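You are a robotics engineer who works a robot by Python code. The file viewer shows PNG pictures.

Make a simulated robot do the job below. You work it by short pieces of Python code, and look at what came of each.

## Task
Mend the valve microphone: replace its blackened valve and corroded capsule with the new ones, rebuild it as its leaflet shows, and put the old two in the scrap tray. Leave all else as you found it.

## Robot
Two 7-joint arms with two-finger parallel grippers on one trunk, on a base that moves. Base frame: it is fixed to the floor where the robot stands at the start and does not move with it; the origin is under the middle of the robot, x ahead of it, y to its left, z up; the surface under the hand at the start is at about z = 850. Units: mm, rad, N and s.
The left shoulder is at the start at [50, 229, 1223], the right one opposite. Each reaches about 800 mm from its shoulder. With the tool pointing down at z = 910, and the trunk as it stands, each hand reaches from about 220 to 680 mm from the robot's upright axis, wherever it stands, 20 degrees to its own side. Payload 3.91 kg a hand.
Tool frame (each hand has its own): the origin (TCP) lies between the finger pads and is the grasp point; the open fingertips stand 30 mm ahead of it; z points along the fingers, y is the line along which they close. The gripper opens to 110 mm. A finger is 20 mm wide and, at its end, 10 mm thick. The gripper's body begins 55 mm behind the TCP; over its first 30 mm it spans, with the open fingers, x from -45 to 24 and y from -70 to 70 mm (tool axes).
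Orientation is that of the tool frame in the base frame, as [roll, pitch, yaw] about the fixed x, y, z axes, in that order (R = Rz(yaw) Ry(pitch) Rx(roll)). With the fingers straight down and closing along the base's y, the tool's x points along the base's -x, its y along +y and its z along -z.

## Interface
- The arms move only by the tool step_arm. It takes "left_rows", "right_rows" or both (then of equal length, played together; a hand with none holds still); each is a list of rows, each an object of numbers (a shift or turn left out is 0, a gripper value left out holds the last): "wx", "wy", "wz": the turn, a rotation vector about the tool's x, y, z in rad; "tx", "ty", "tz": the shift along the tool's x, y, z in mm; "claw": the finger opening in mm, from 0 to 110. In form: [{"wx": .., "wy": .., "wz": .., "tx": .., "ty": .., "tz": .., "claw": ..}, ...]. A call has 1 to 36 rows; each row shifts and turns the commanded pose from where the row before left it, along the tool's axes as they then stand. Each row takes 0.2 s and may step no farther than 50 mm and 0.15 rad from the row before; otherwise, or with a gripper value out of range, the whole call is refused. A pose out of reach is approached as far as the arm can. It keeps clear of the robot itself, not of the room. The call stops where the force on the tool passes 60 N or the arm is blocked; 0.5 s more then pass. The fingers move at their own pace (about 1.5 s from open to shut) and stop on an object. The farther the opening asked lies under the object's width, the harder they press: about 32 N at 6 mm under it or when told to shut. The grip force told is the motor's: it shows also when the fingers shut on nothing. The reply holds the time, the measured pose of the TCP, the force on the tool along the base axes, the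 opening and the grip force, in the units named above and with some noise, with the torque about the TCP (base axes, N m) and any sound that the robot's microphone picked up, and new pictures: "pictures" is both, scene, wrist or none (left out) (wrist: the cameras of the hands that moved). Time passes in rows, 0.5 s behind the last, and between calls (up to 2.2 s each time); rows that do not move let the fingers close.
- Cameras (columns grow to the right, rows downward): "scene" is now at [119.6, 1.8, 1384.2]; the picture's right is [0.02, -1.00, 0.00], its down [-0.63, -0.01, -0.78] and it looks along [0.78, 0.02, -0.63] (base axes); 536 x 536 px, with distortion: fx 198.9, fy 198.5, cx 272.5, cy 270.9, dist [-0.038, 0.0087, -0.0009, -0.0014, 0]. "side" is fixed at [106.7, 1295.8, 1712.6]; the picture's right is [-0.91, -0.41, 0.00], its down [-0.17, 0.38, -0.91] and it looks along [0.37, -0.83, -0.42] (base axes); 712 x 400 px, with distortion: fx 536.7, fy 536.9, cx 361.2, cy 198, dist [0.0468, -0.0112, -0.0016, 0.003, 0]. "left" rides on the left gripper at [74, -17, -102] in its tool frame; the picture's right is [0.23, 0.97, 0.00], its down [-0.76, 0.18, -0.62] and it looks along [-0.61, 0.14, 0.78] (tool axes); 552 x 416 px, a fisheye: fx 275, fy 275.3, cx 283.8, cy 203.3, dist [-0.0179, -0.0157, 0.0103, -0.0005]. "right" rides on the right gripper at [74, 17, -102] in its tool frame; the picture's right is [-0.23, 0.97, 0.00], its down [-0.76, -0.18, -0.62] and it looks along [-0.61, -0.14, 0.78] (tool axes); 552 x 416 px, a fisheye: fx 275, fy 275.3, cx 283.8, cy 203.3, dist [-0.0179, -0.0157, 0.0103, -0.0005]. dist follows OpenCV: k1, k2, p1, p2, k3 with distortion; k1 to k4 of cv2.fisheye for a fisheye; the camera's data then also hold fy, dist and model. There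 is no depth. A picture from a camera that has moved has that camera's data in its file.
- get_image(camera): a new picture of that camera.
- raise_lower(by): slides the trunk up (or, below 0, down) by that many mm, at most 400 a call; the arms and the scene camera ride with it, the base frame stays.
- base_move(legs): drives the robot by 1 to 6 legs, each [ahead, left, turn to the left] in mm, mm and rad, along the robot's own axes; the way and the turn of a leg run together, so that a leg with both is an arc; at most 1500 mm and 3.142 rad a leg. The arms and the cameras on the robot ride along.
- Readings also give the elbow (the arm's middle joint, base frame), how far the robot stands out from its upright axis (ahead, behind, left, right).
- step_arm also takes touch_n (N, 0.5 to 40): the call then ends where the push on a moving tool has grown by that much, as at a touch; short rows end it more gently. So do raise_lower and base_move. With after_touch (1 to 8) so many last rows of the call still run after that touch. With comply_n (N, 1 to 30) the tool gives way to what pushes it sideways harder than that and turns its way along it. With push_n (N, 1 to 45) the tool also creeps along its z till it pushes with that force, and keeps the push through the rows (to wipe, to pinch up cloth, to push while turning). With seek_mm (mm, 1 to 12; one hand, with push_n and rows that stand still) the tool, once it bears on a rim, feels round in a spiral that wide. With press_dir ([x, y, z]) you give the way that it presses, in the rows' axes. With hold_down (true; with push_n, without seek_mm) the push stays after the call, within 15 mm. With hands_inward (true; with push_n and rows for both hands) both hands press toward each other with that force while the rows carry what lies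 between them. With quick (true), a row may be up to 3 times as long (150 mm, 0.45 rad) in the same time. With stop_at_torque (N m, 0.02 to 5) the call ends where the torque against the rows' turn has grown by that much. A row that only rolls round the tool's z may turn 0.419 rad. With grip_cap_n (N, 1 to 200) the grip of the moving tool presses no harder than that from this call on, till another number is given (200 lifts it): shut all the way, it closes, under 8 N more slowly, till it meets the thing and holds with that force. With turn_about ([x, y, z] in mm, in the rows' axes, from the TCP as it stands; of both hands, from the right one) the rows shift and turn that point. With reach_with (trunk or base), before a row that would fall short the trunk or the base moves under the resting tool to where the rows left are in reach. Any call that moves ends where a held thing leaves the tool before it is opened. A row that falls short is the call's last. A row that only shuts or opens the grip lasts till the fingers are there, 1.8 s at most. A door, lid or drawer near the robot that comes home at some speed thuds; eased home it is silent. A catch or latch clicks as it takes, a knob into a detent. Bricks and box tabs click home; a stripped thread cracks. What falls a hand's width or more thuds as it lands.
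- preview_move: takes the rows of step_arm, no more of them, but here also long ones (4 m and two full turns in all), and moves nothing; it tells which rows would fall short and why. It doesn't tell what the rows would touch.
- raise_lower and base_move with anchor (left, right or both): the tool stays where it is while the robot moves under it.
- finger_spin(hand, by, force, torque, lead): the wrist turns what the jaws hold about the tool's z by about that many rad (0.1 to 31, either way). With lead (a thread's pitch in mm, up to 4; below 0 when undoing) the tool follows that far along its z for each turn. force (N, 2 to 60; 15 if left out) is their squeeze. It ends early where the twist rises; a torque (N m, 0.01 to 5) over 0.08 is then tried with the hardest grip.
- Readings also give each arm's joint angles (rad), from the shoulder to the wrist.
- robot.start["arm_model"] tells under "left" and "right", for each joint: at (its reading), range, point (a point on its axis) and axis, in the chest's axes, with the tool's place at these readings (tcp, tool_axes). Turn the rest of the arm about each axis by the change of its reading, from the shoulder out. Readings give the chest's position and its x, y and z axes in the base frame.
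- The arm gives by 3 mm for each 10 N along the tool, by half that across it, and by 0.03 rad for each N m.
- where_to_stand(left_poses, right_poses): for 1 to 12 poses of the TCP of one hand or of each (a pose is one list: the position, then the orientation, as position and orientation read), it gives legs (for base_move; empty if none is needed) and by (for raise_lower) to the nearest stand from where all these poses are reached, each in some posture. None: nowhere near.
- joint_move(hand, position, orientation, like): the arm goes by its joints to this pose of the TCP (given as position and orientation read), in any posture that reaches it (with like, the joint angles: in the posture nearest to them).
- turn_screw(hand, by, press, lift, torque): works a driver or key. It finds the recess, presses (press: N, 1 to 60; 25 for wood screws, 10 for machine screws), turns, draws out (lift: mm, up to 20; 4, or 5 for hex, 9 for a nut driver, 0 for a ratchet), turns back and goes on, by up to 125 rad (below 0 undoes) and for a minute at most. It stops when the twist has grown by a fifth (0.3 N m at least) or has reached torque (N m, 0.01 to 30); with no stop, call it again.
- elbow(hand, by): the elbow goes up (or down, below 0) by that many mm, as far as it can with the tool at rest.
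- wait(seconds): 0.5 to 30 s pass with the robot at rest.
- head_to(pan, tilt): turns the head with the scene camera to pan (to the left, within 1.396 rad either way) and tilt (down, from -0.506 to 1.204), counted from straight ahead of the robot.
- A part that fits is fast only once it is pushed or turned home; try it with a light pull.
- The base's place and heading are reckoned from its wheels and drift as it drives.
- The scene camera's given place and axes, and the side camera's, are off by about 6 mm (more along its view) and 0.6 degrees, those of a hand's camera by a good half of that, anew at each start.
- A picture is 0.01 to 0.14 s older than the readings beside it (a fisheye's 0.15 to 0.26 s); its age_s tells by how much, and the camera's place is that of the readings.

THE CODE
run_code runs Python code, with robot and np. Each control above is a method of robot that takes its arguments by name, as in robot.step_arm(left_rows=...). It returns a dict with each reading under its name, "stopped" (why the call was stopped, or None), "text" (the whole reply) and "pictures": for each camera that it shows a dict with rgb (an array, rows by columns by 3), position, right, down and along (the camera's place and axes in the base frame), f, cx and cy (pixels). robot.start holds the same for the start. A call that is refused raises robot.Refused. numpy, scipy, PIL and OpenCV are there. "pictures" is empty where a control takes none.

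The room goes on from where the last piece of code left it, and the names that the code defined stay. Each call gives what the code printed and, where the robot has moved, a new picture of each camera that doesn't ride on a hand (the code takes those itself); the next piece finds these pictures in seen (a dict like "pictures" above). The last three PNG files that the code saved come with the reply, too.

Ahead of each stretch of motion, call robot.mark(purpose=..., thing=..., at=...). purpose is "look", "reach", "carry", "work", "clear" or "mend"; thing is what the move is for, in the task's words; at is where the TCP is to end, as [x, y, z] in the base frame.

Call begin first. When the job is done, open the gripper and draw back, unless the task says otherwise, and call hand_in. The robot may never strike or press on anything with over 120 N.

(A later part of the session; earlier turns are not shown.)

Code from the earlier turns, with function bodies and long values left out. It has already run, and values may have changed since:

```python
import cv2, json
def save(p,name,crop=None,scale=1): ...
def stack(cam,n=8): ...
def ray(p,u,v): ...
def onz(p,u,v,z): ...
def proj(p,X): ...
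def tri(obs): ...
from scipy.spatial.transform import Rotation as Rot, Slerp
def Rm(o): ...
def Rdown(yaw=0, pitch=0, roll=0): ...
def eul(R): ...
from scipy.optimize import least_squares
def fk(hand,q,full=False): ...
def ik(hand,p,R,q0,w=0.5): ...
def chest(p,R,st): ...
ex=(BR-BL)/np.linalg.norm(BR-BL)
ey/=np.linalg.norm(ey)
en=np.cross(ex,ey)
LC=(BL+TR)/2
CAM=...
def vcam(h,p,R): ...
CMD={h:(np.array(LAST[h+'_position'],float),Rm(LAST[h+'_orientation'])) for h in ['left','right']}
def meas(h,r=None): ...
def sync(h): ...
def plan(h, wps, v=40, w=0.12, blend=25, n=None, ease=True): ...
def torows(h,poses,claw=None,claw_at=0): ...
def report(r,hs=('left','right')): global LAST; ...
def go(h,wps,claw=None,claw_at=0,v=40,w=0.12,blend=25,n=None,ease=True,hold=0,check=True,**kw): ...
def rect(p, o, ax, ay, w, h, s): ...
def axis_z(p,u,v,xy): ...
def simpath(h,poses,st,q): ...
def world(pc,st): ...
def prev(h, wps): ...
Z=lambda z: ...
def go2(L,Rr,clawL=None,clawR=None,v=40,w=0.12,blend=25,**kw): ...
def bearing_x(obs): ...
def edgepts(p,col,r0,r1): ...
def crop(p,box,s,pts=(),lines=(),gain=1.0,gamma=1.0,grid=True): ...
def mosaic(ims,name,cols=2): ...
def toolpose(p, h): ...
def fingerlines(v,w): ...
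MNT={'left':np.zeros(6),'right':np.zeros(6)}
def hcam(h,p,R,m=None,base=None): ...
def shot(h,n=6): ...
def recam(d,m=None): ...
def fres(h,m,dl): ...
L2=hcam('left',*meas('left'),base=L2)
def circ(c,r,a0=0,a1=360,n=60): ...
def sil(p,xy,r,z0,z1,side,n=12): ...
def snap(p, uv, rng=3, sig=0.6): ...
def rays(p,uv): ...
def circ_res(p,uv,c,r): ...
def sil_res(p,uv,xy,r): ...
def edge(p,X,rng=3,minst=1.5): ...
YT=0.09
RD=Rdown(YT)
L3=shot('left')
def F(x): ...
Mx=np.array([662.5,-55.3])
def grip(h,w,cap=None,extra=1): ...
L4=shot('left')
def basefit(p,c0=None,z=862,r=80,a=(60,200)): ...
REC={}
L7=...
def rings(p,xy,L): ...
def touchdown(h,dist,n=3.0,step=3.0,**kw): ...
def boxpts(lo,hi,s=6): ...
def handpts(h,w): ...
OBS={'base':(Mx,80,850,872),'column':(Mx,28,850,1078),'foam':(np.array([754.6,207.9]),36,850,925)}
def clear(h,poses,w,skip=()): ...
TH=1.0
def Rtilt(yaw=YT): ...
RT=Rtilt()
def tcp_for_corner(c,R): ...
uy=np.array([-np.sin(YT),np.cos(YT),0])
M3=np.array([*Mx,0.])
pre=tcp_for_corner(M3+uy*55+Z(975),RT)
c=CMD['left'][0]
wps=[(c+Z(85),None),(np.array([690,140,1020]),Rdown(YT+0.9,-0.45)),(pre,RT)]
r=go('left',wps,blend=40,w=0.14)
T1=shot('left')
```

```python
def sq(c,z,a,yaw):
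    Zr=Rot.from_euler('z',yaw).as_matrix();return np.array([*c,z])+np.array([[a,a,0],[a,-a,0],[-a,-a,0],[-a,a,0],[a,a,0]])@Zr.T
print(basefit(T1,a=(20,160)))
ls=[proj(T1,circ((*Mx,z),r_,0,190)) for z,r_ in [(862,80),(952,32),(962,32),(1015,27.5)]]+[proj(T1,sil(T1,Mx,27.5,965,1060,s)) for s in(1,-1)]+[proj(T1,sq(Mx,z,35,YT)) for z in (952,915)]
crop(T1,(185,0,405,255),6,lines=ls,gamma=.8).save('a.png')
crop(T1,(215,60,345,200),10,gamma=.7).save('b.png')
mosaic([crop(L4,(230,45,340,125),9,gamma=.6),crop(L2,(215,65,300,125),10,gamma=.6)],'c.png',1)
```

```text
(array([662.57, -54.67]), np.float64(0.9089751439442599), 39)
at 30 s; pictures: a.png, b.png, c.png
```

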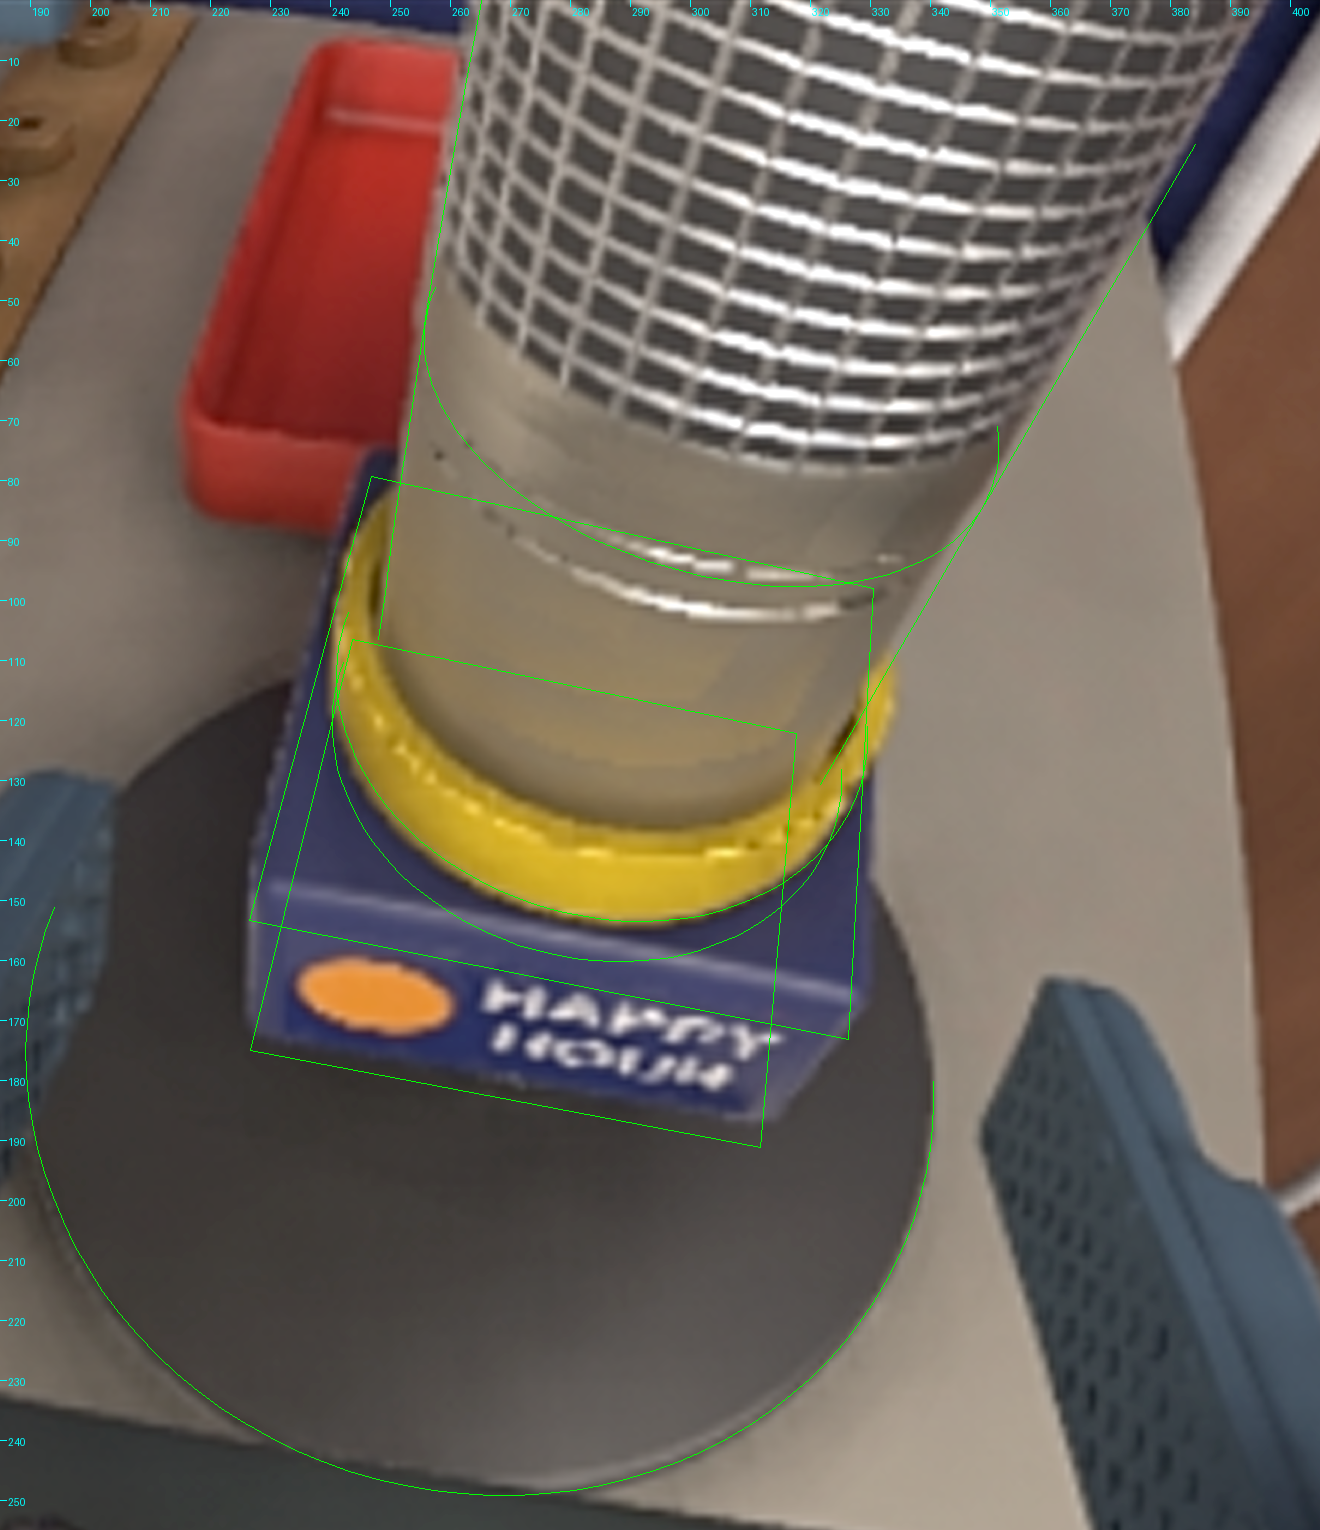

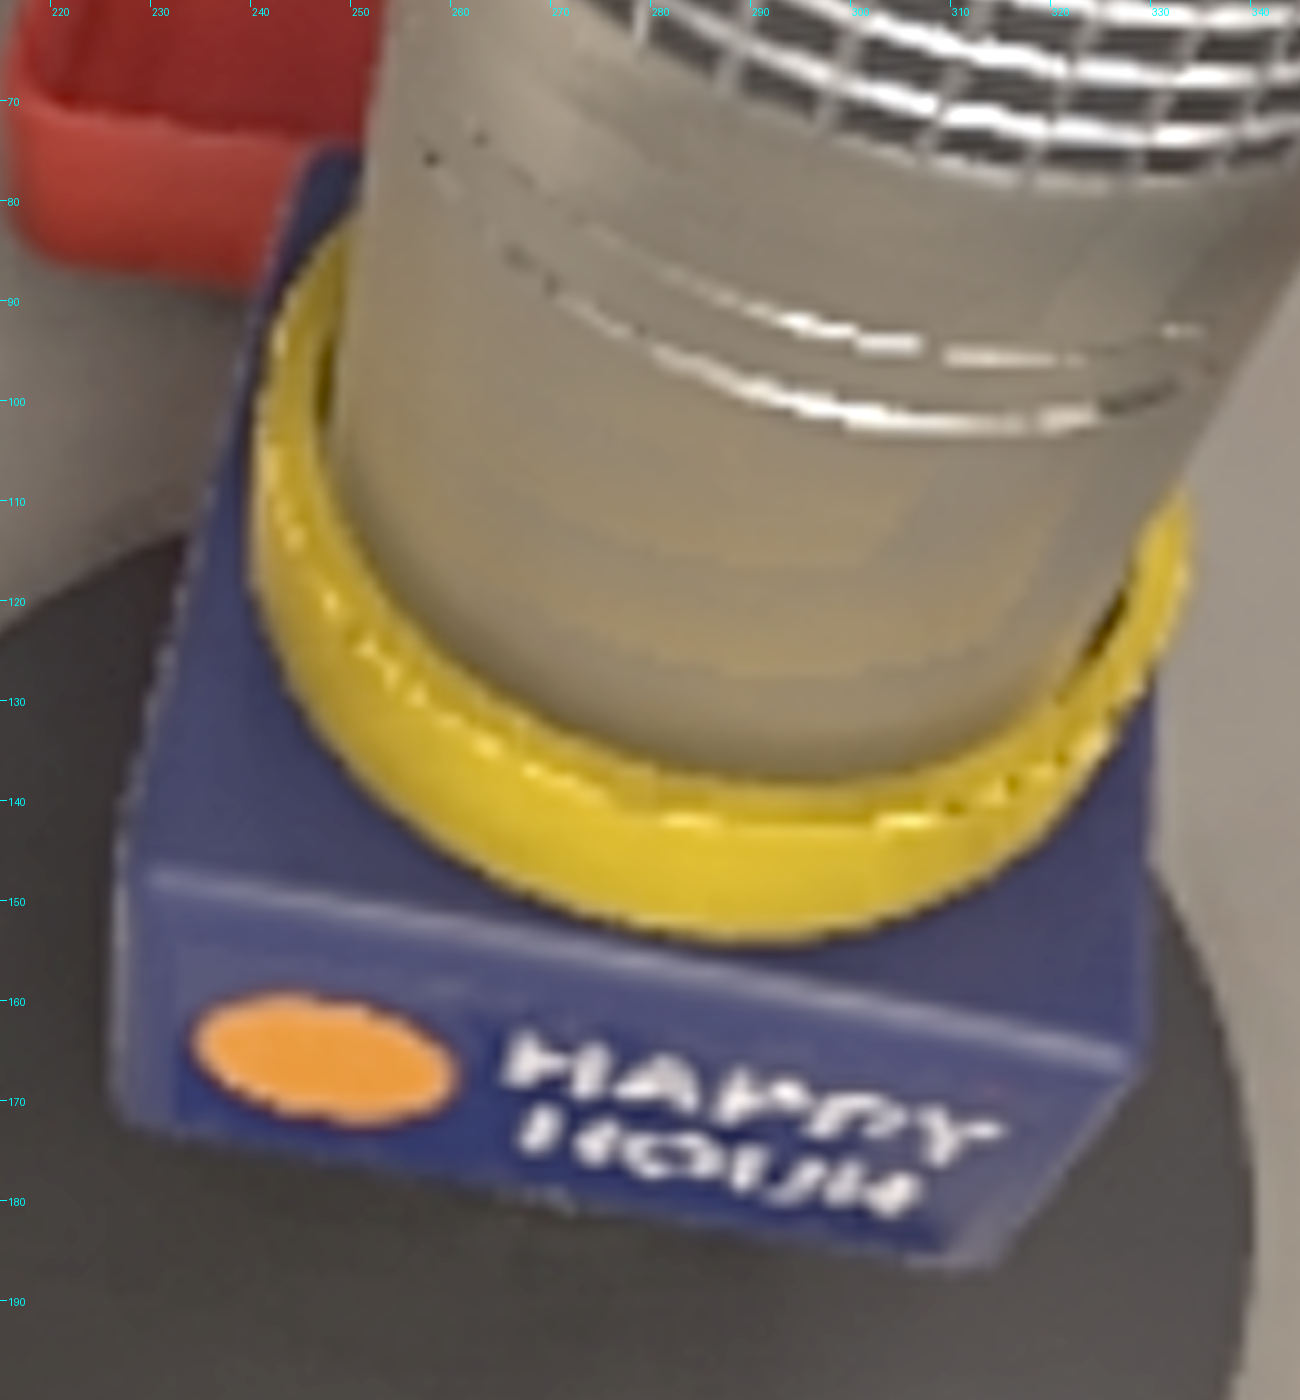

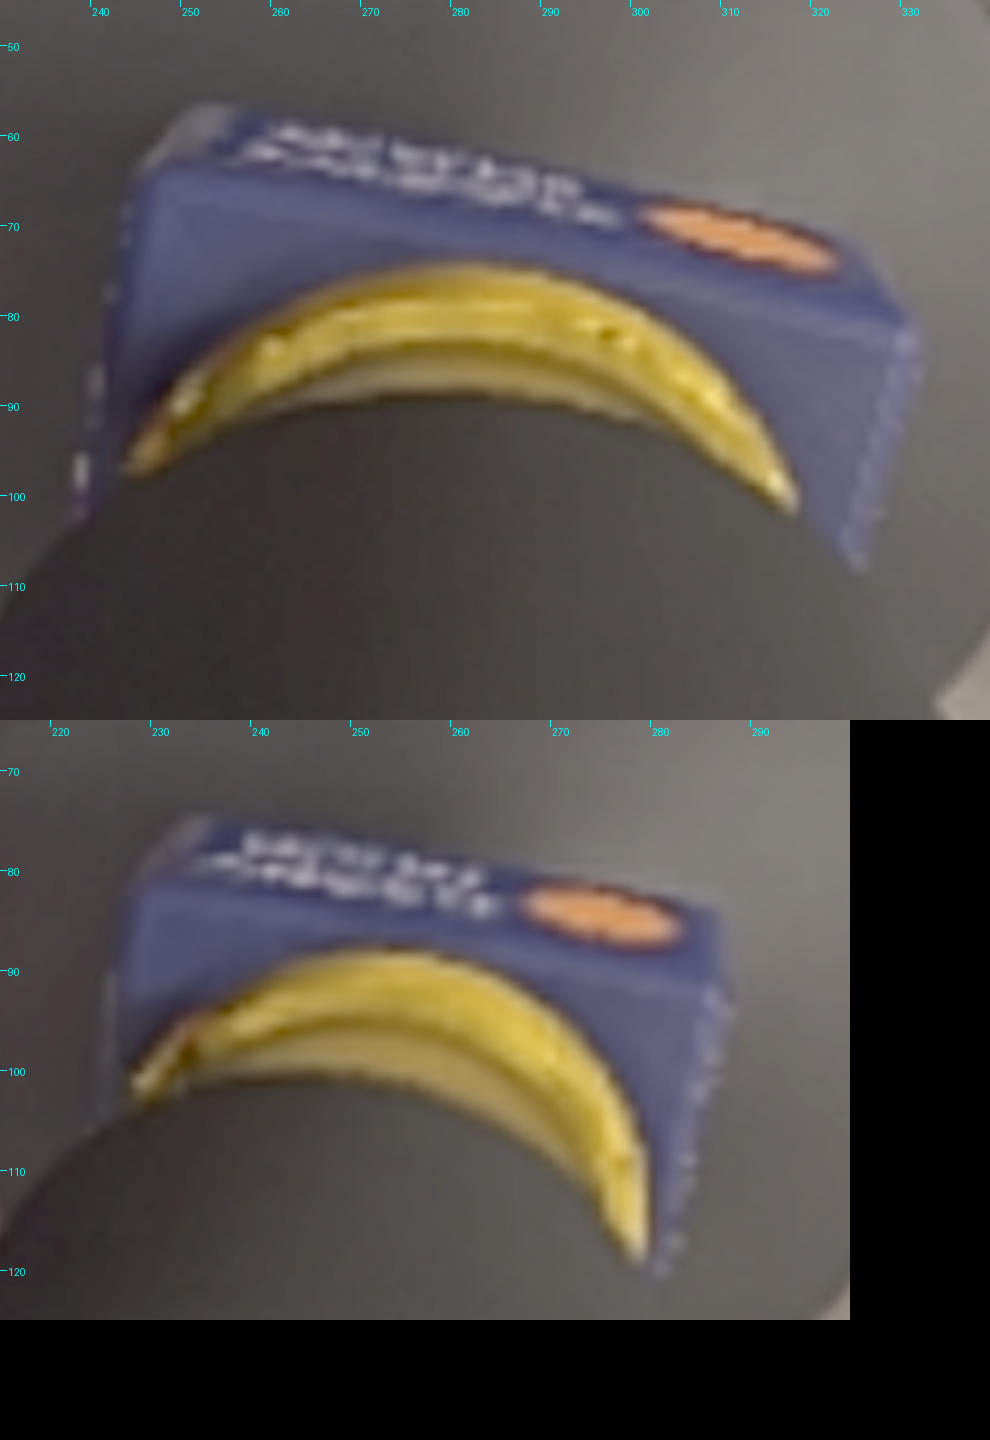

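```python
def rays(p,uv):
    K=np.array([[p['f'],0,p['cx']],[0,p['fy'],p['cy']],[0,0,1]],float);pts=np.array(uv,float).reshape(-1,1,2)
    if p['model']=='fisheye': x=cv2.fisheye.undistortPoints(pts,K,np.array(p['dist'],float))[:,0]
    else: x=cv2.undistortPoints(pts,K,np.array(p['dist'],float))[:,0]
    d=x[:,:1]*p['right']+x[:,1:]*p['down']+p['along'];return d/np.linalg.norm(d,axis=1)[:,None]
def line_res(p,uv,A,dv):
    d=rays(p,uv);n=np.cross(d,dv);n/=np.linalg.norm(n,axis=1)[:,None];return n@(np.array(A)-p['position'])
def pt_res(p,uv,X): return (proj(p,X)[0]-np.array(uv))*np.linalg.norm(np.array(X)-p['position'])/p['f']
views=dict(L2=L2,L3=L3,L4=L4,L7=L7,T1=T1)
E={}
for n,p in views.items():
    E[n,'base']=edge(p,circ((*Mx,862),80,60,200,20),2.5,3) if n!='T1' else np.r_[edge(p,circ((*Mx,862),80,30,70,8),3,2),edge(p,circ((*Mx,862),80,115,215,14),3,3),edge(p,circ((*Mx,862),80,-60,-35,6),4,3)]
    E[n,'ring']=edge(p,circ((*Mx,960),32,150,220,12),2,3) if n!='T1' else edge(p,circ((*Mx,960),32,35,150,16),2.5,3)
tA=edge(T1,sil(T1,Mx,27.5,985,1005,1),2.5,3);tB=edge(T1,sil(T1,Mx,27.5,985,1003,-1),2.5,3)
dots={'L2':(275.3,84.3),'L4':(312.2,71.2),'L3':(310.7,61.2)}
def pert(p,m,e): return hcam(p['hand'],p['tcp']+e[:3],Rot.from_rotvec(e[3:]/1000).as_matrix()@p['R'],m,base=p)
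def F(x):
    c=x[:2];zb,rb,zr,rr,rt,zf,af,yw,dl=x[2:11];m=x[11:17];dot=x[17:19];out=[]
    u=np.array([np.cos(yw),np.sin(yw),0]);v_=np.array([-u[1],u[0],0]);C=np.array([*c,0])
    for i,(n,p) in enumerate(views.items()):
        e=x[19+6*i:25+6*i];q=pert(p,m,e)
        out+=[circ_res(q,E[n,'base'],[*c,zb],rb)/1.2,circ_res(q,E[n,'ring'],[*c,zr],rr)/1.0,e[:3]/0.5,e[3:]/2.5]
        if n in dots: out.append(pt_res(q,dots[n],C-u*af+v_*dot[0]+Z(dot[1]))/0.4)
        if n=='T1':
            out+=[sil_res(q,tA,c,rt),sil_res(q,tB,c,rt),pt_res(q,(247.5,165.8),C+v_*af+u*dot[0]+Z(dot[1]))/0.4,line_res(q,[(232,147.8),(275,155.5),(325,165.2)],C+v_*(af-.5)+Z(zf-.5),u)/.4,line_res(q,[(228,135),(233.5,115),(240,93)],C+u*(af-.5)+Z(zf-.5),v_)/.5,line_res(q,[(330.2,135),(329.8,155)],C-u*(af-.5)+Z(zf-.5),v_)/.5]
    return np.concatenate(out+[fres('left',m,dl),m[:3]/2.5,m[3:]/5,[(dl-1.5)/.5,(zf-zr)/.7]])
x0=np.r_[Mx,862,80,960,32,27.5,960,35,YT,1.5,MNT['left'],20,940,np.zeros(30)]
s=least_squares(F,x0,loss='soft_l1',x_scale='jac');print(s.x[:19],s.x[9],np.std(s.fun));print(s.x[19:].reshape(-1,6))
print(np.sqrt(np.diag(np.linalg.inv(s.jac.T@s.jac)))[:19])
print('ring top',[ (z,circ_res(T1,[(284,142.1),(305,142.1),(263,134.2),(248,120)],[*s.x[:2],z],31.7).round(1)) for z in (970,972,974,976)])
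print('ring inner',circ_res(T1,[(292,138),(246.3,100),(327.3,121)],[*s.x[:2],974],28.5))
```

```text
[663.08 -53.96 863.67  79.67 962.81  31.41  26.83 963.16  34.94   0.1    1.56   1.15   1.2   -0.97  -1.26  -5.87   2.54  18.71 940.9 ] 0.09692163709096852 0.5217323701972267
[[-0.45  0.35 -0.07  2.8   1.54 -0.07]
 [ 0.18  0.1   0.09  0.92 -0.54 -0.33]
 [ 1.22 -0.32  0.1  -1.09 -0.67 -0.  ]
 [ 0.02 -0.08 -0.01 -0.17 -0.85 -0.  ]
 [-0.42 -0.04 -0.11  0.02 -1.32 -0.05]]
[0.61 0.56 1.86 0.58 1.34 0.43 0.29 1.17 0.36 0.01 0.37 0.65 0.49 0.94 2.52 2.63 2.44 0.51 1.56]
ring top [(970, array([-3.7, -3.4, -3.3, -2.5])), (972, array([-2.6, -2.5, -2.3, -1.8])), (974, array([-1.6, -1.7, -1.3, -1.1])), (976, array([-0.5, -0.8, -0.3, -0.3]))]
ring inner [-1.99 -0.03 -0.61]
at 30 s; pictures: none, as the robot has not moved
```

```python
MNT['left']=s.x[11:17].copy();Mx=s.x[:2].copy();M3=np.array([*Mx,0.])
YT=0.097;RD=Rdown(YT);RT=Rtilt(YT);uy=np.array([-np.sin(YT),np.cos(YT),0]);ux=np.array([np.cos(YT),np.sin(YT),0])
OBS['column']=(Mx,27,850,1078);OBS['base']=(Mx,80,850,872)
def corner(h='left'):
    p,R=meas(h);return p+R@[-10,0,30]
sync('left')
r=go('left',[(tcp_for_corner(M3-uy*1.5+Z(966.5),RT),RT)],v=20,claw=78)
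print(corner()-M3)
T2=shot('left');crop(T2,(170,40,400,260),5,gamma=.7,lines=[proj(T2,circ((*Mx,z),31.4,0,190)) for z in (962.8,977)]).save('a.png')
```

```text
left p [661.9 -33.4 990.7] err [ 0.6   2.3  -0.42] rot [ 1. -0.  3.] F [0.8, -0.3, -0.7] T [0.01, 0.01, 0.01] w 77.8 g 0.1 elb [543.6, 406.1, 1096.7]
  >> left joints allow a turn about the tool's z of: [2.618, -3.665]
[  0.81   0.84 966.06]
at 31 s; pictures: scene, side, a.png
```

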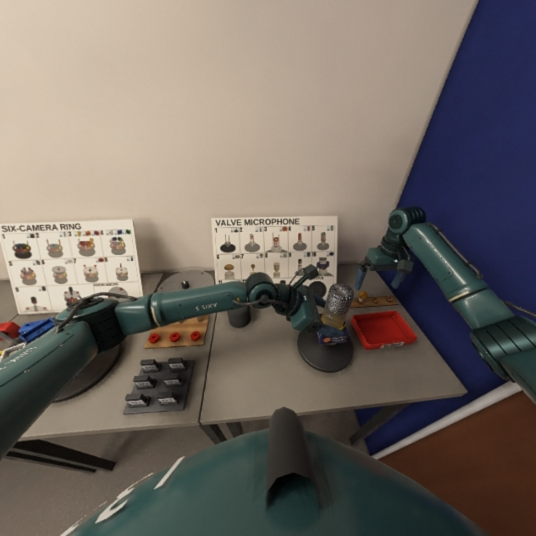

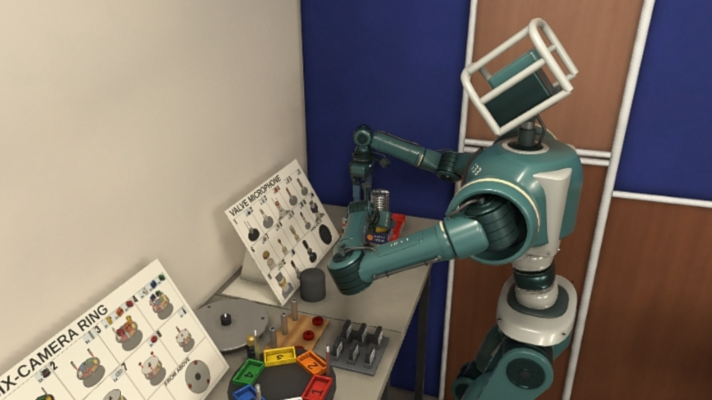

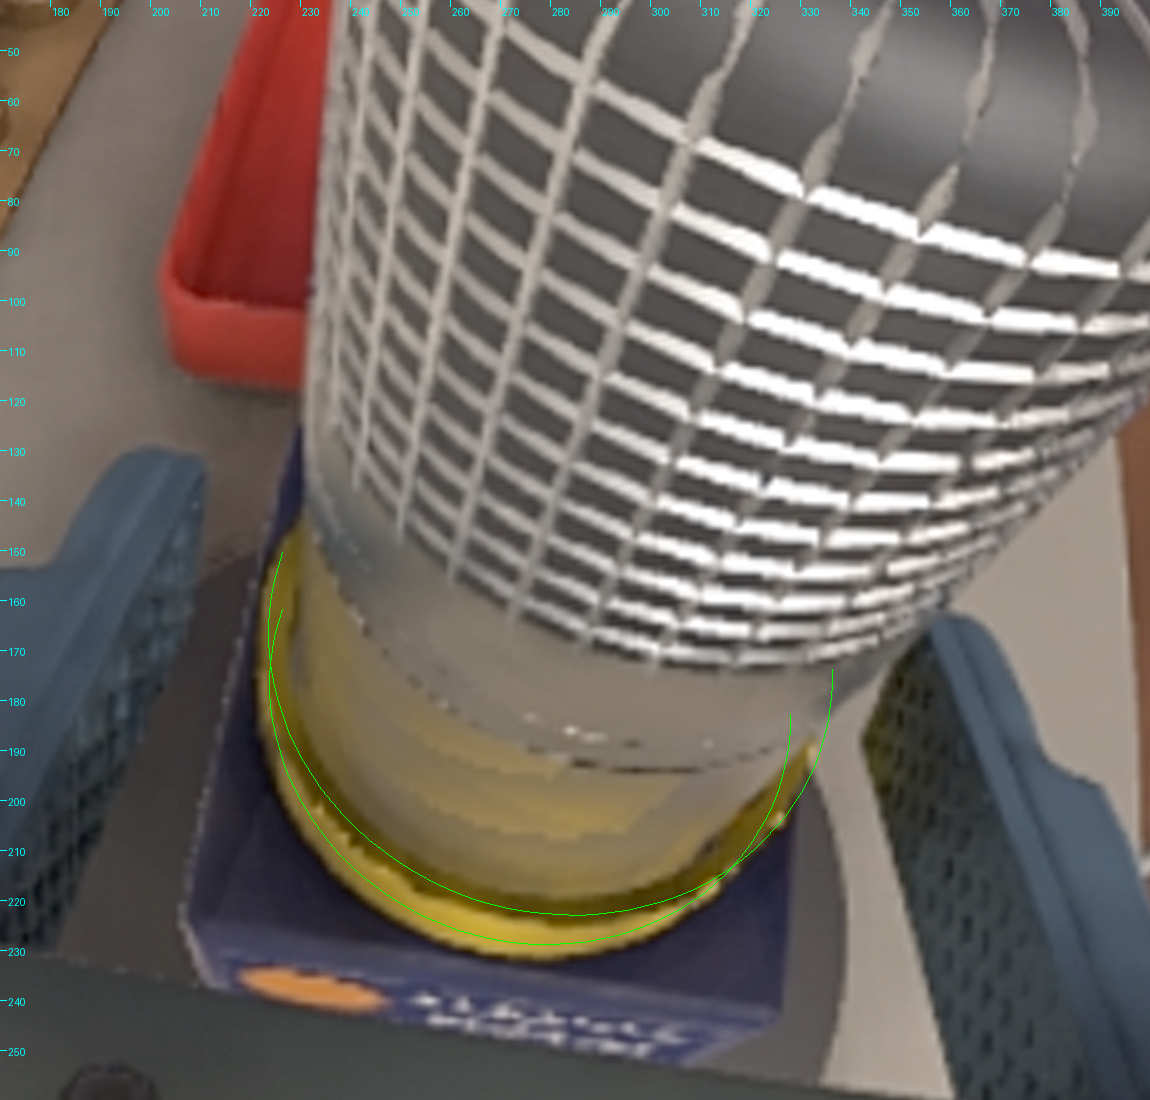

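```python
r=grip('left',0,cap=15,extra=1)
T3=shot('left');print(corner()-M3)
REC['ring']=dict(mic=meas('left'),img=T3,w=r['left_gripper_width'])
if 58<r['left_gripper_width']<66:
    robot.mark(purpose='carry',thing='yellow ring',at=[540,80,878])
    c=CMD['left'][0].copy()
    r=go('left',[(c+Z(25),None)],v=10)
    T4=shot('left')
    mosaic([crop(T3,(170,40,400,260),3,gamma=.7),crop(T4,(170,40,400,260),3,gamma=.7)],'a.png')
```

```text
left p [662.  -33.7 990.7] err [ 0.7   2.   -0.42] rot [ 1. -1.  4.] F [0.0, 0.1, -0.2] T [-0.02, -0.01, 0.03] w 62.2 g 16.1 elb [543.6, 406.1, 1096.7]
  >> left joints allow a turn about the tool's z of: [2.618, -3.665]
[  0.94   0.54 966.06]
left p [ 662.5  -35.5 1016. ] err [ 1.2   0.2  -0.12] rot [ 1. -0.  3.] F [-0.2, 0.0, -0.7] T [0.03, -0.01, 0.02] w 62.2 g 15.8 elb [547.2, 408.6, 1107.5]
  >> left joints allow a turn about the tool's z of: [2.618, -3.665]
at 34 s; pictures: scene, side, a.png
```

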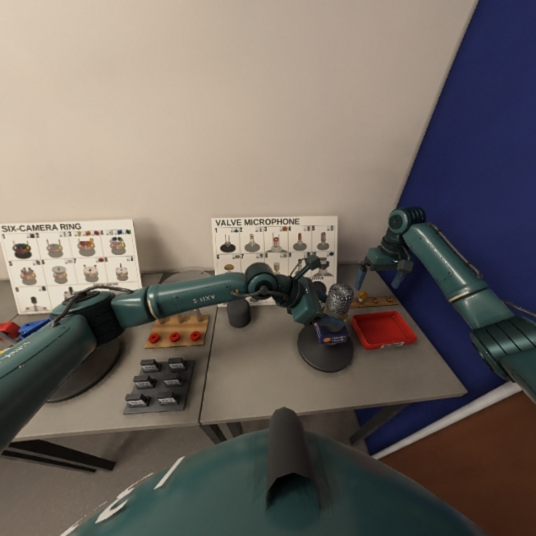

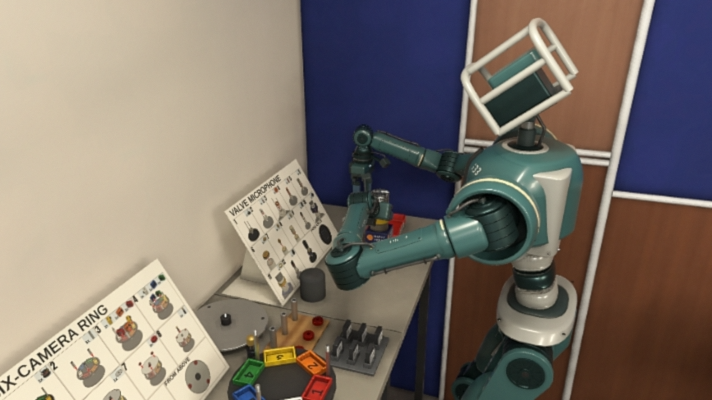

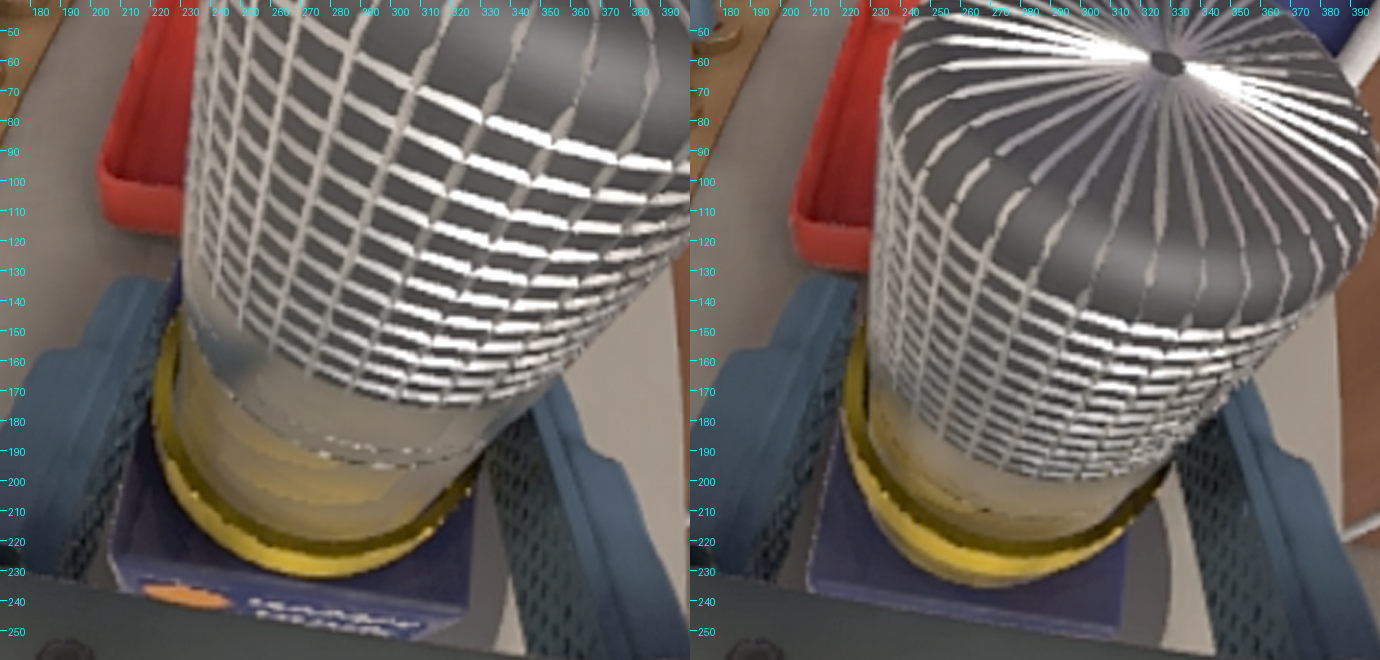

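```python
c=CMD['left'][0].copy()
r=go('left',[(c+[-.4,.8,15],None),(c+[-.4,.8,108],None)],v=16)
T5=shot('left');print(corner()-M3)
C5=stack('scene')
mosaic([crop(T5,(170,40,400,260),3,gamma=.7),crop(C5,(290,250,380,350),7,gamma=.7)],'a.png')
print(tri([(T4,326,60.3),(T5,0,0)]) if 0 else axis_z(T4,326,60.3,Mx))
```

```text
left p [ 661.8  -35.6 1123.4] err [ 0.9  -0.7  -0.72] rot [4. 0. 3.] F [0.2, -0.4, -0.5] T [0.01, 0.01, 0.0] w 62.2 g 15.6 elb [566.2, 407.5, 1162.2]
  >> left joints allow a turn about the tool's z of: [2.793, -3.142]
[   0.71   -1.29 1098.7 ]
[ 665.09  -54.22 1081.8 ]
at 36 s; pictures: scene, side, a.png
```

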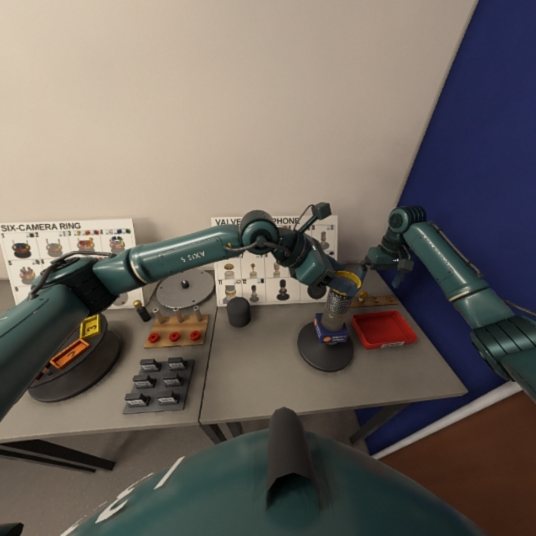

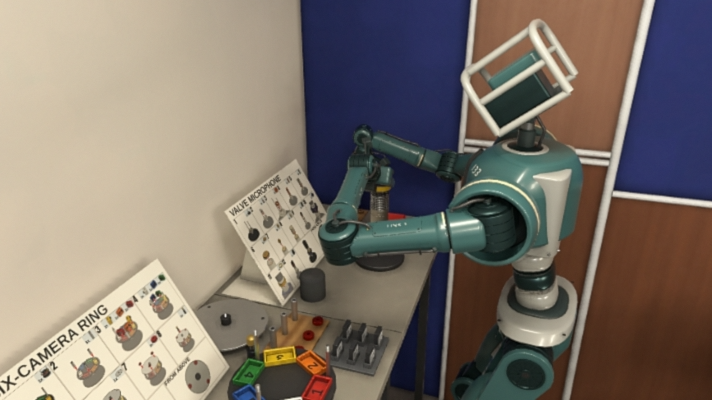

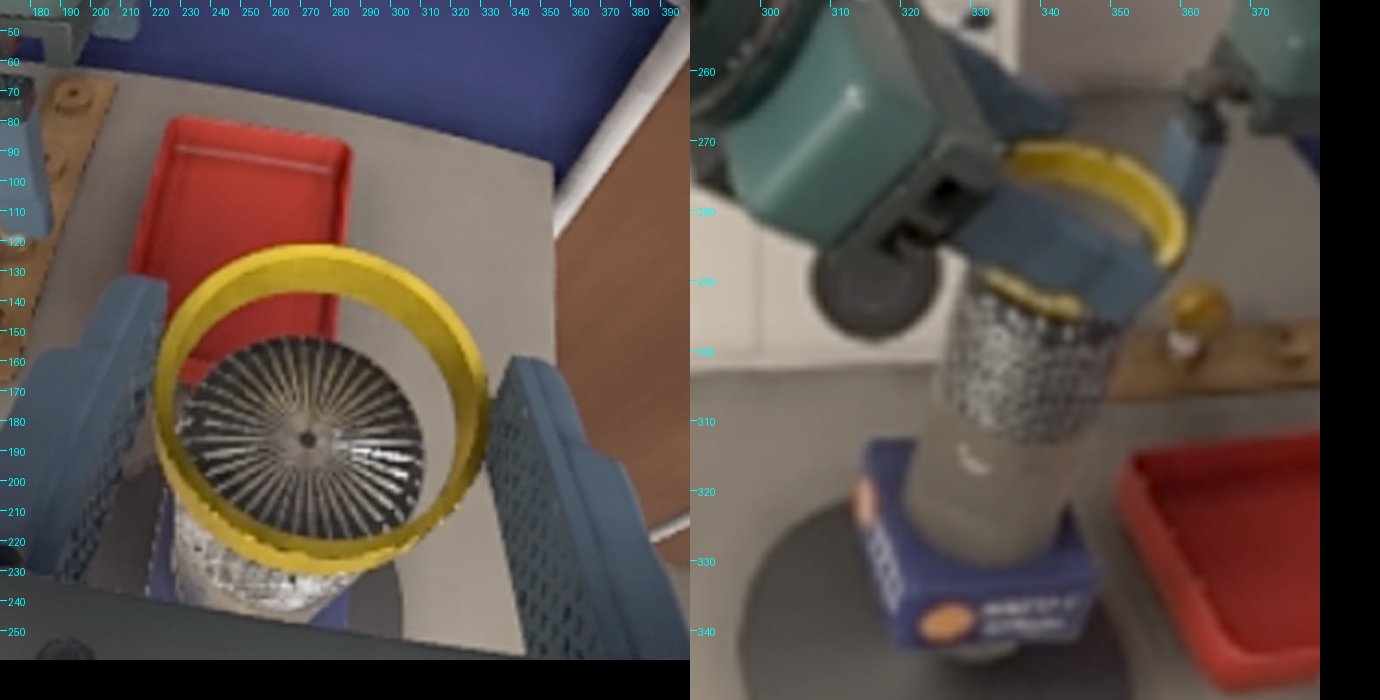

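```python
REC['ring']['above']=T5
print('grille top centre',tri([(T4,326,60.3),(T5,272.8,186.3)]))
tg=tcp_for_corner([540,62,863],RT)
c=CMD['left'][0]
wps=[(c+[-45,55,3],RT),(tg+Z(70),RT),(tg,RT)]
print(clear('left',plan('left',wps,n=40,blend=40),62))
r=go('left',wps,blend=40)
r=touchdown('left',20,n=2.5,step=2.5);print(corner())
REC['ring']['tab']=meas('left');REC['ring']['timg']=shot('left')
crop(REC['ring']['timg'],(170,40,400,260),3,gamma=.7).save('a.png')
```

```text
grille top centre (array([ 664.15,  -55.28, 1080.87]), [0.8, 0.8])
{('fing', 'table'): 13.0, ('fing', 'column'): 21.7}
left p [539.7  80.5 887.9] err [ 1.62 -1.25  0.28] rot [ 1. -1.  4.] F [-0.2, -1.2, -0.2] T [0.01, 0.01, -0.01] w 62.2 g 15.5 elb [447.2, 522.4, 1063.4]
  >> left joints allow a turn about the tool's z of: [3.665, -4.014]
STOPPED: stopped in row 5 (left hand): the force on the tool changed by as much as was asked; the commanded pose now lies on the row's line, as far along as the tool got
left p [536.3  81.7 880.4] err [-1.78 -0.05 12.78] rot [ 0. -1.  4.] F [0.0, 0.1, 1.3] T [-0.04, -0.02, -0.01] w 62.2 g 15.6 elb [446.4, 519.3, 1060.2]
  >> left joints allow a turn about the tool's z of: [3.665, -4.014] | stopped in row 5 (left hand): the force on the tool changed by as much as was asked; the commanded pose now lies on the row's line, as far along as the tool got
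[538.33  61.96 855.78]
at 40 s; pictures: scene, side, a.png
```

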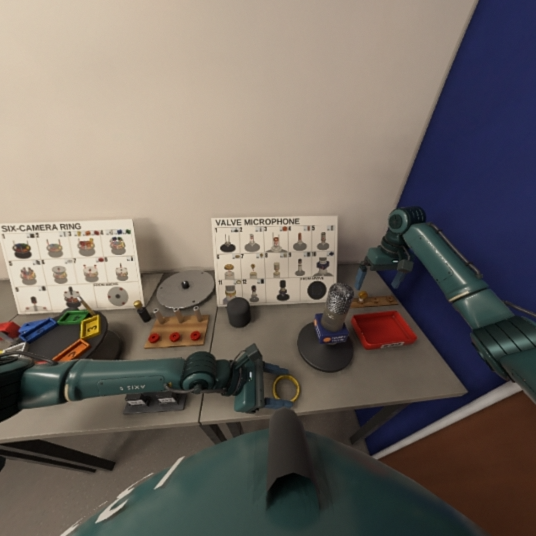

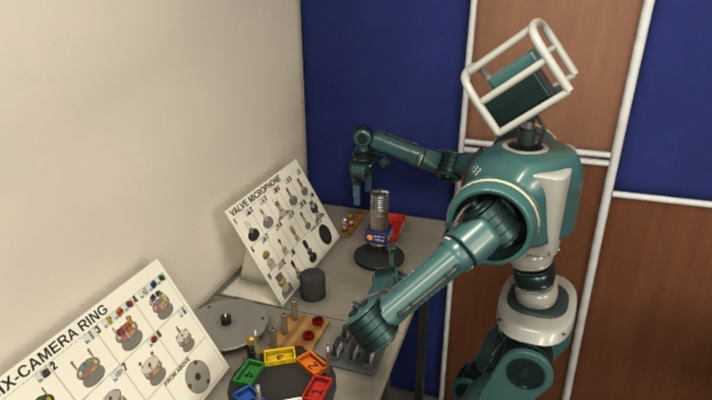

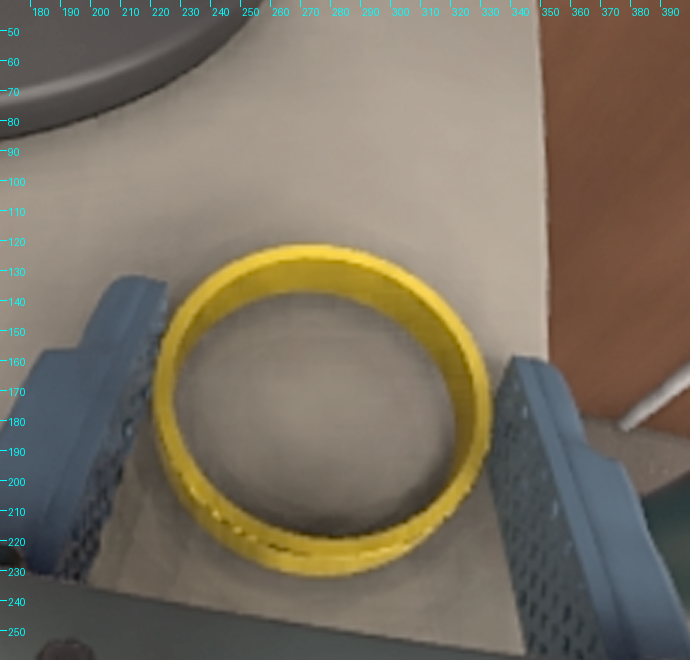

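```python
robot.mark(purpose='clear',thing='yellow ring',at=(CMD['left'][0]+Z(40)).tolist())
r=grip('left',86,extra=0)
REC['ring']['oimg']=shot('left')
OBS['ring']=(np.array([538.5,62.]),32,850,866);OBS['flag']=(Mx,37,920,963)
tg=tcp_for_corner(M3+uy*1+Z(930),RT)
robot.mark(purpose='reach',thing='flag',at=tg.tolist())
c=CMD['left'][0]
wps=[(c+Z(50),RT),(tg+uy*75+Z(8),RT),(tg,RT)]
print(clear('left',plan('left',wps,n=40,blend=30),86))
r=go('left',wps,blend=30,v=[30,40,22]);print(corner()-M3)
T6=shot('left');crop(T6,(170,40,400,260),4,gamma=.7,lines=[proj(T6,sq(Mx,963,35,YT))]).save('a.png')
```

```text
left p [536.2  83.  879. ] err [-0.1  1.3 -1.4] rot [0. 0. 0.] F [0.1, -0.1, 1.4] T [-0.03, 0.02, 0.01] w 86.2 g 0.1 elb [444.7, 522.5, 1062.1]
  >> left joints allow a turn about the tool's z of: [3.665, -4.014]
{('body', 'table'): 24.2, ('cam', 'column'): 16.2, ('fing', 'table'): 7.7, ('fing', 'column'): 16.0, ('fing', 'ring'): 10.8, ('fing', 'flag'): 6.0}
left p [664.5 -32.7 952.1] err [ 3.44  0.51 -2.52] rot [ 1.  9. -6.] F [0.1, 0.1, 0.0] T [-0.01, 0.01, -0.01] w 86.2 g 0.1 elb [540.8, 405.6, 1086.2]
  >> left joints allow a turn about the tool's z of: [2.443, -3.491]
[  3.01   1.53 927.44]
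at 44 s; pictures: scene, side, a.png
```

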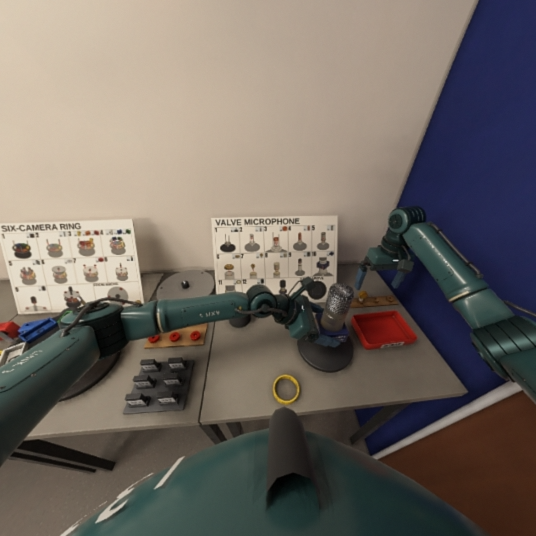

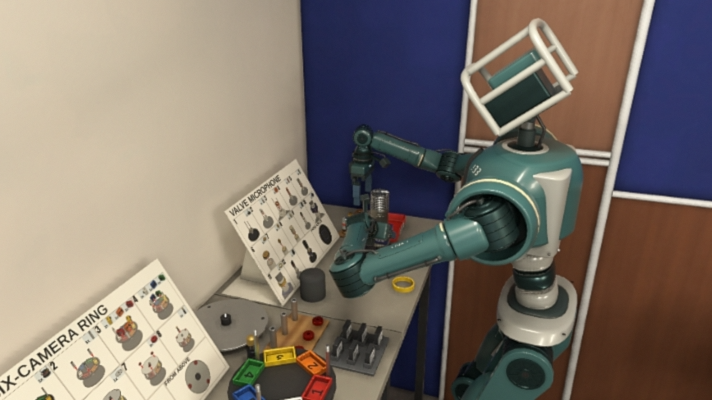

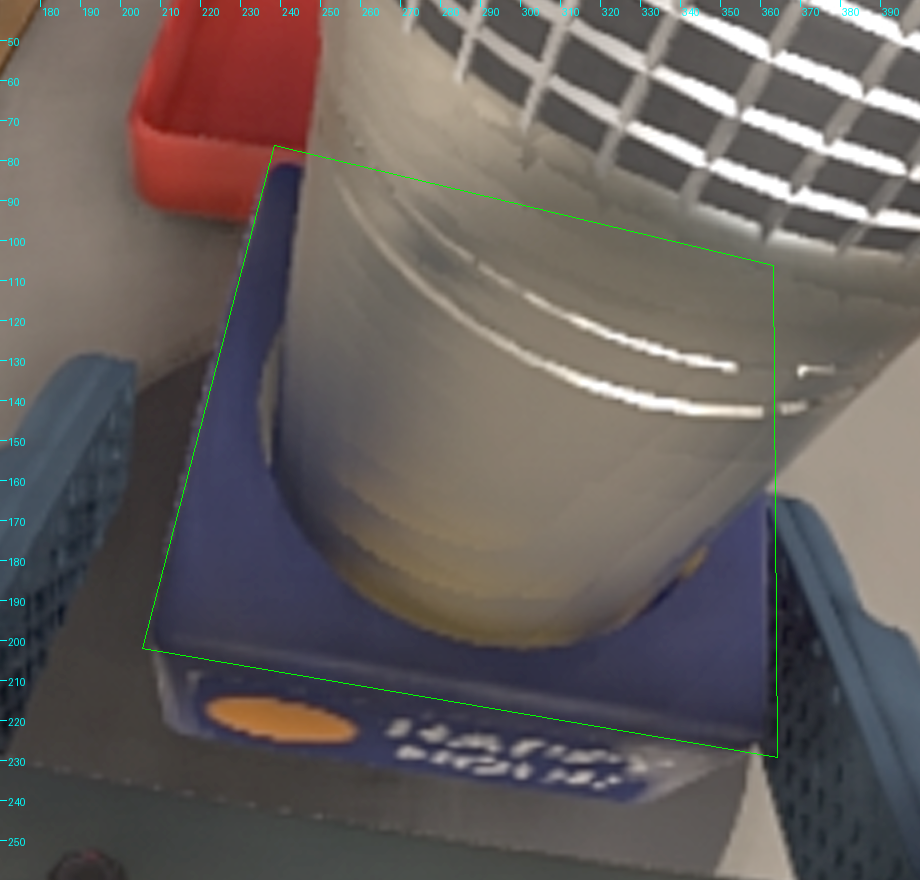

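```python
sync('left')
r=go('left',[(tg+[.3,0,-1],RT)],n=2,claw=79);print(corner()-M3)
r=grip('left',0,cap=15,extra=1);print(corner()-M3)
T7=shot('left')
REC['flag']=dict(mic=meas('left'),img=T7,w=r['left_gripper_width'])
crop(T7,(170,40,400,260),4,gamma=.7,lines=[proj(T7,sq(Mx,963,35,YT))]).save('a.png')
```

```text
left p [661.  -33.1 956.4] err [-0.36  0.11  2.78] rot [ 0. -2.  7.] F [-1.0, -0.4, 1.1] T [0.0, -0.03, 0.0] w 79.0 g 0.0 elb [540.9, 405.2, 1089.7]
  >> left joints allow a turn about the tool's z of: [2.618, -3.491]
[  0.02   1.13 931.78]
left p [661.3 -33.  956.4] err [-0.06  0.21  2.78] rot [ 0. -2.  7.] F [0.9, 0.5, 1.2] T [-0.02, 0.0, -0.03] w 69.8 g 12.4 elb [540.9, 405.2, 1089.7]
  >> left joints allow a turn about the tool's z of: [2.618, -3.491]
[  0.32   1.23 931.78]
at 46 s; pictures: scene, side, a.png
```

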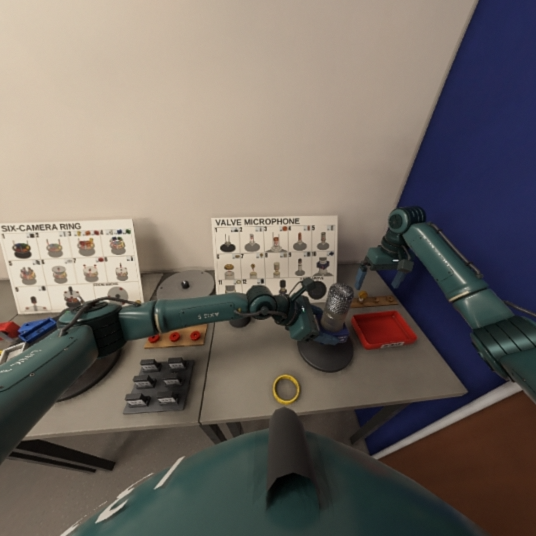

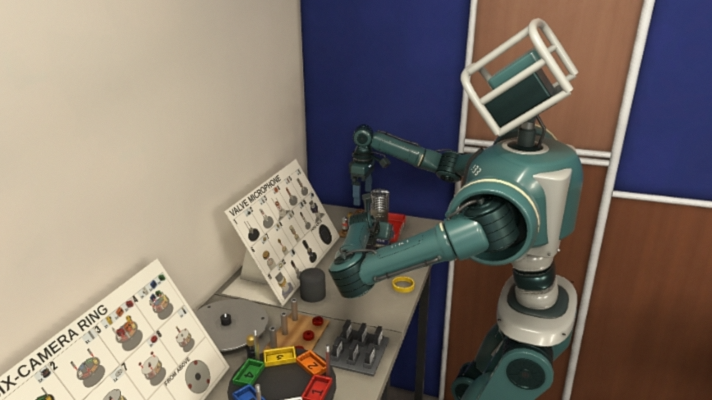

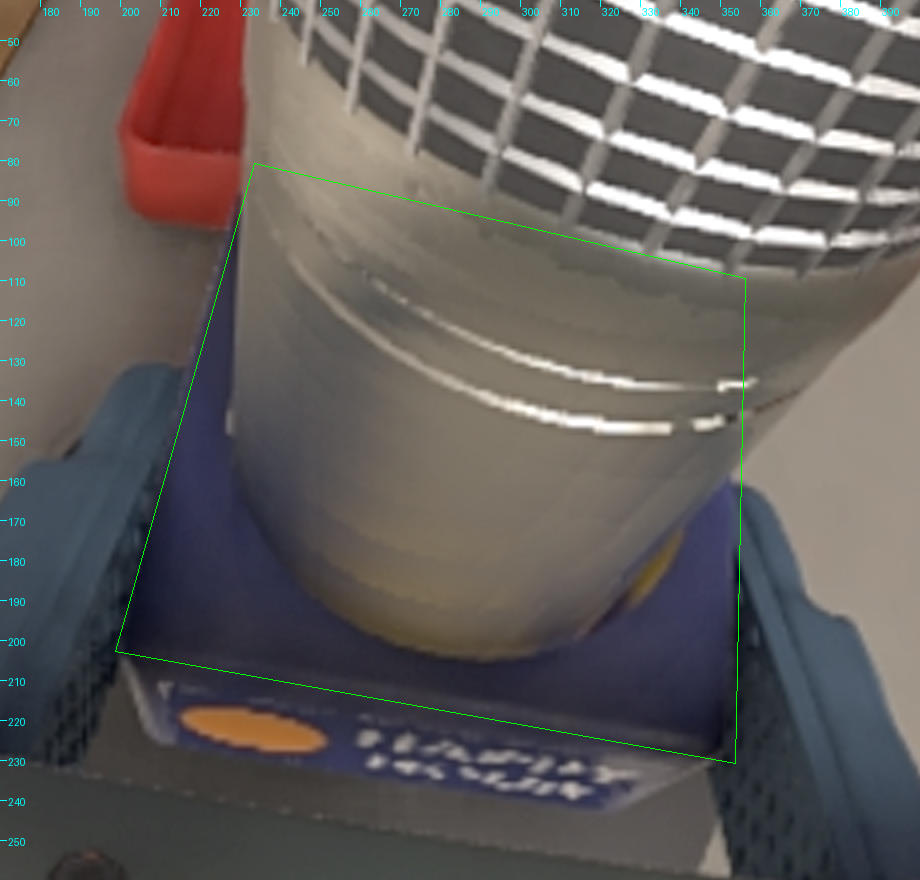

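```python
robot.mark(purpose='carry',thing='flag',at=[640,110,885])
c=CMD['left'][0].copy()
r=go('left',[(c+Z(105),None)],v=14);print(corner()-M3)
T8=shot('left');C6=stack('scene')
mosaic([crop(T8,(170,20,400,260),3,gamma=.7,pts=proj(T8,[664.2,-55,1081])),crop(C6,(290,250,380,350),7,gamma=.7)],'a.png')
```

```text
left p [ 658.7  -34.4 1059.7] err [-2.66 -1.19  1.08] rot [ 2. -2.  7.] F [0.2, -0.8, -0.5] T [0.06, 0.01, 0.04] w 69.8 g 12.4 elb [558.7, 412.2, 1140.2]
  >> left joints allow a turn about the tool's z of: [2.793, -3.665] | heard: pop
[  -2.28   -0.12 1035.04]
at 48 s; pictures: scene, side, a.png
```

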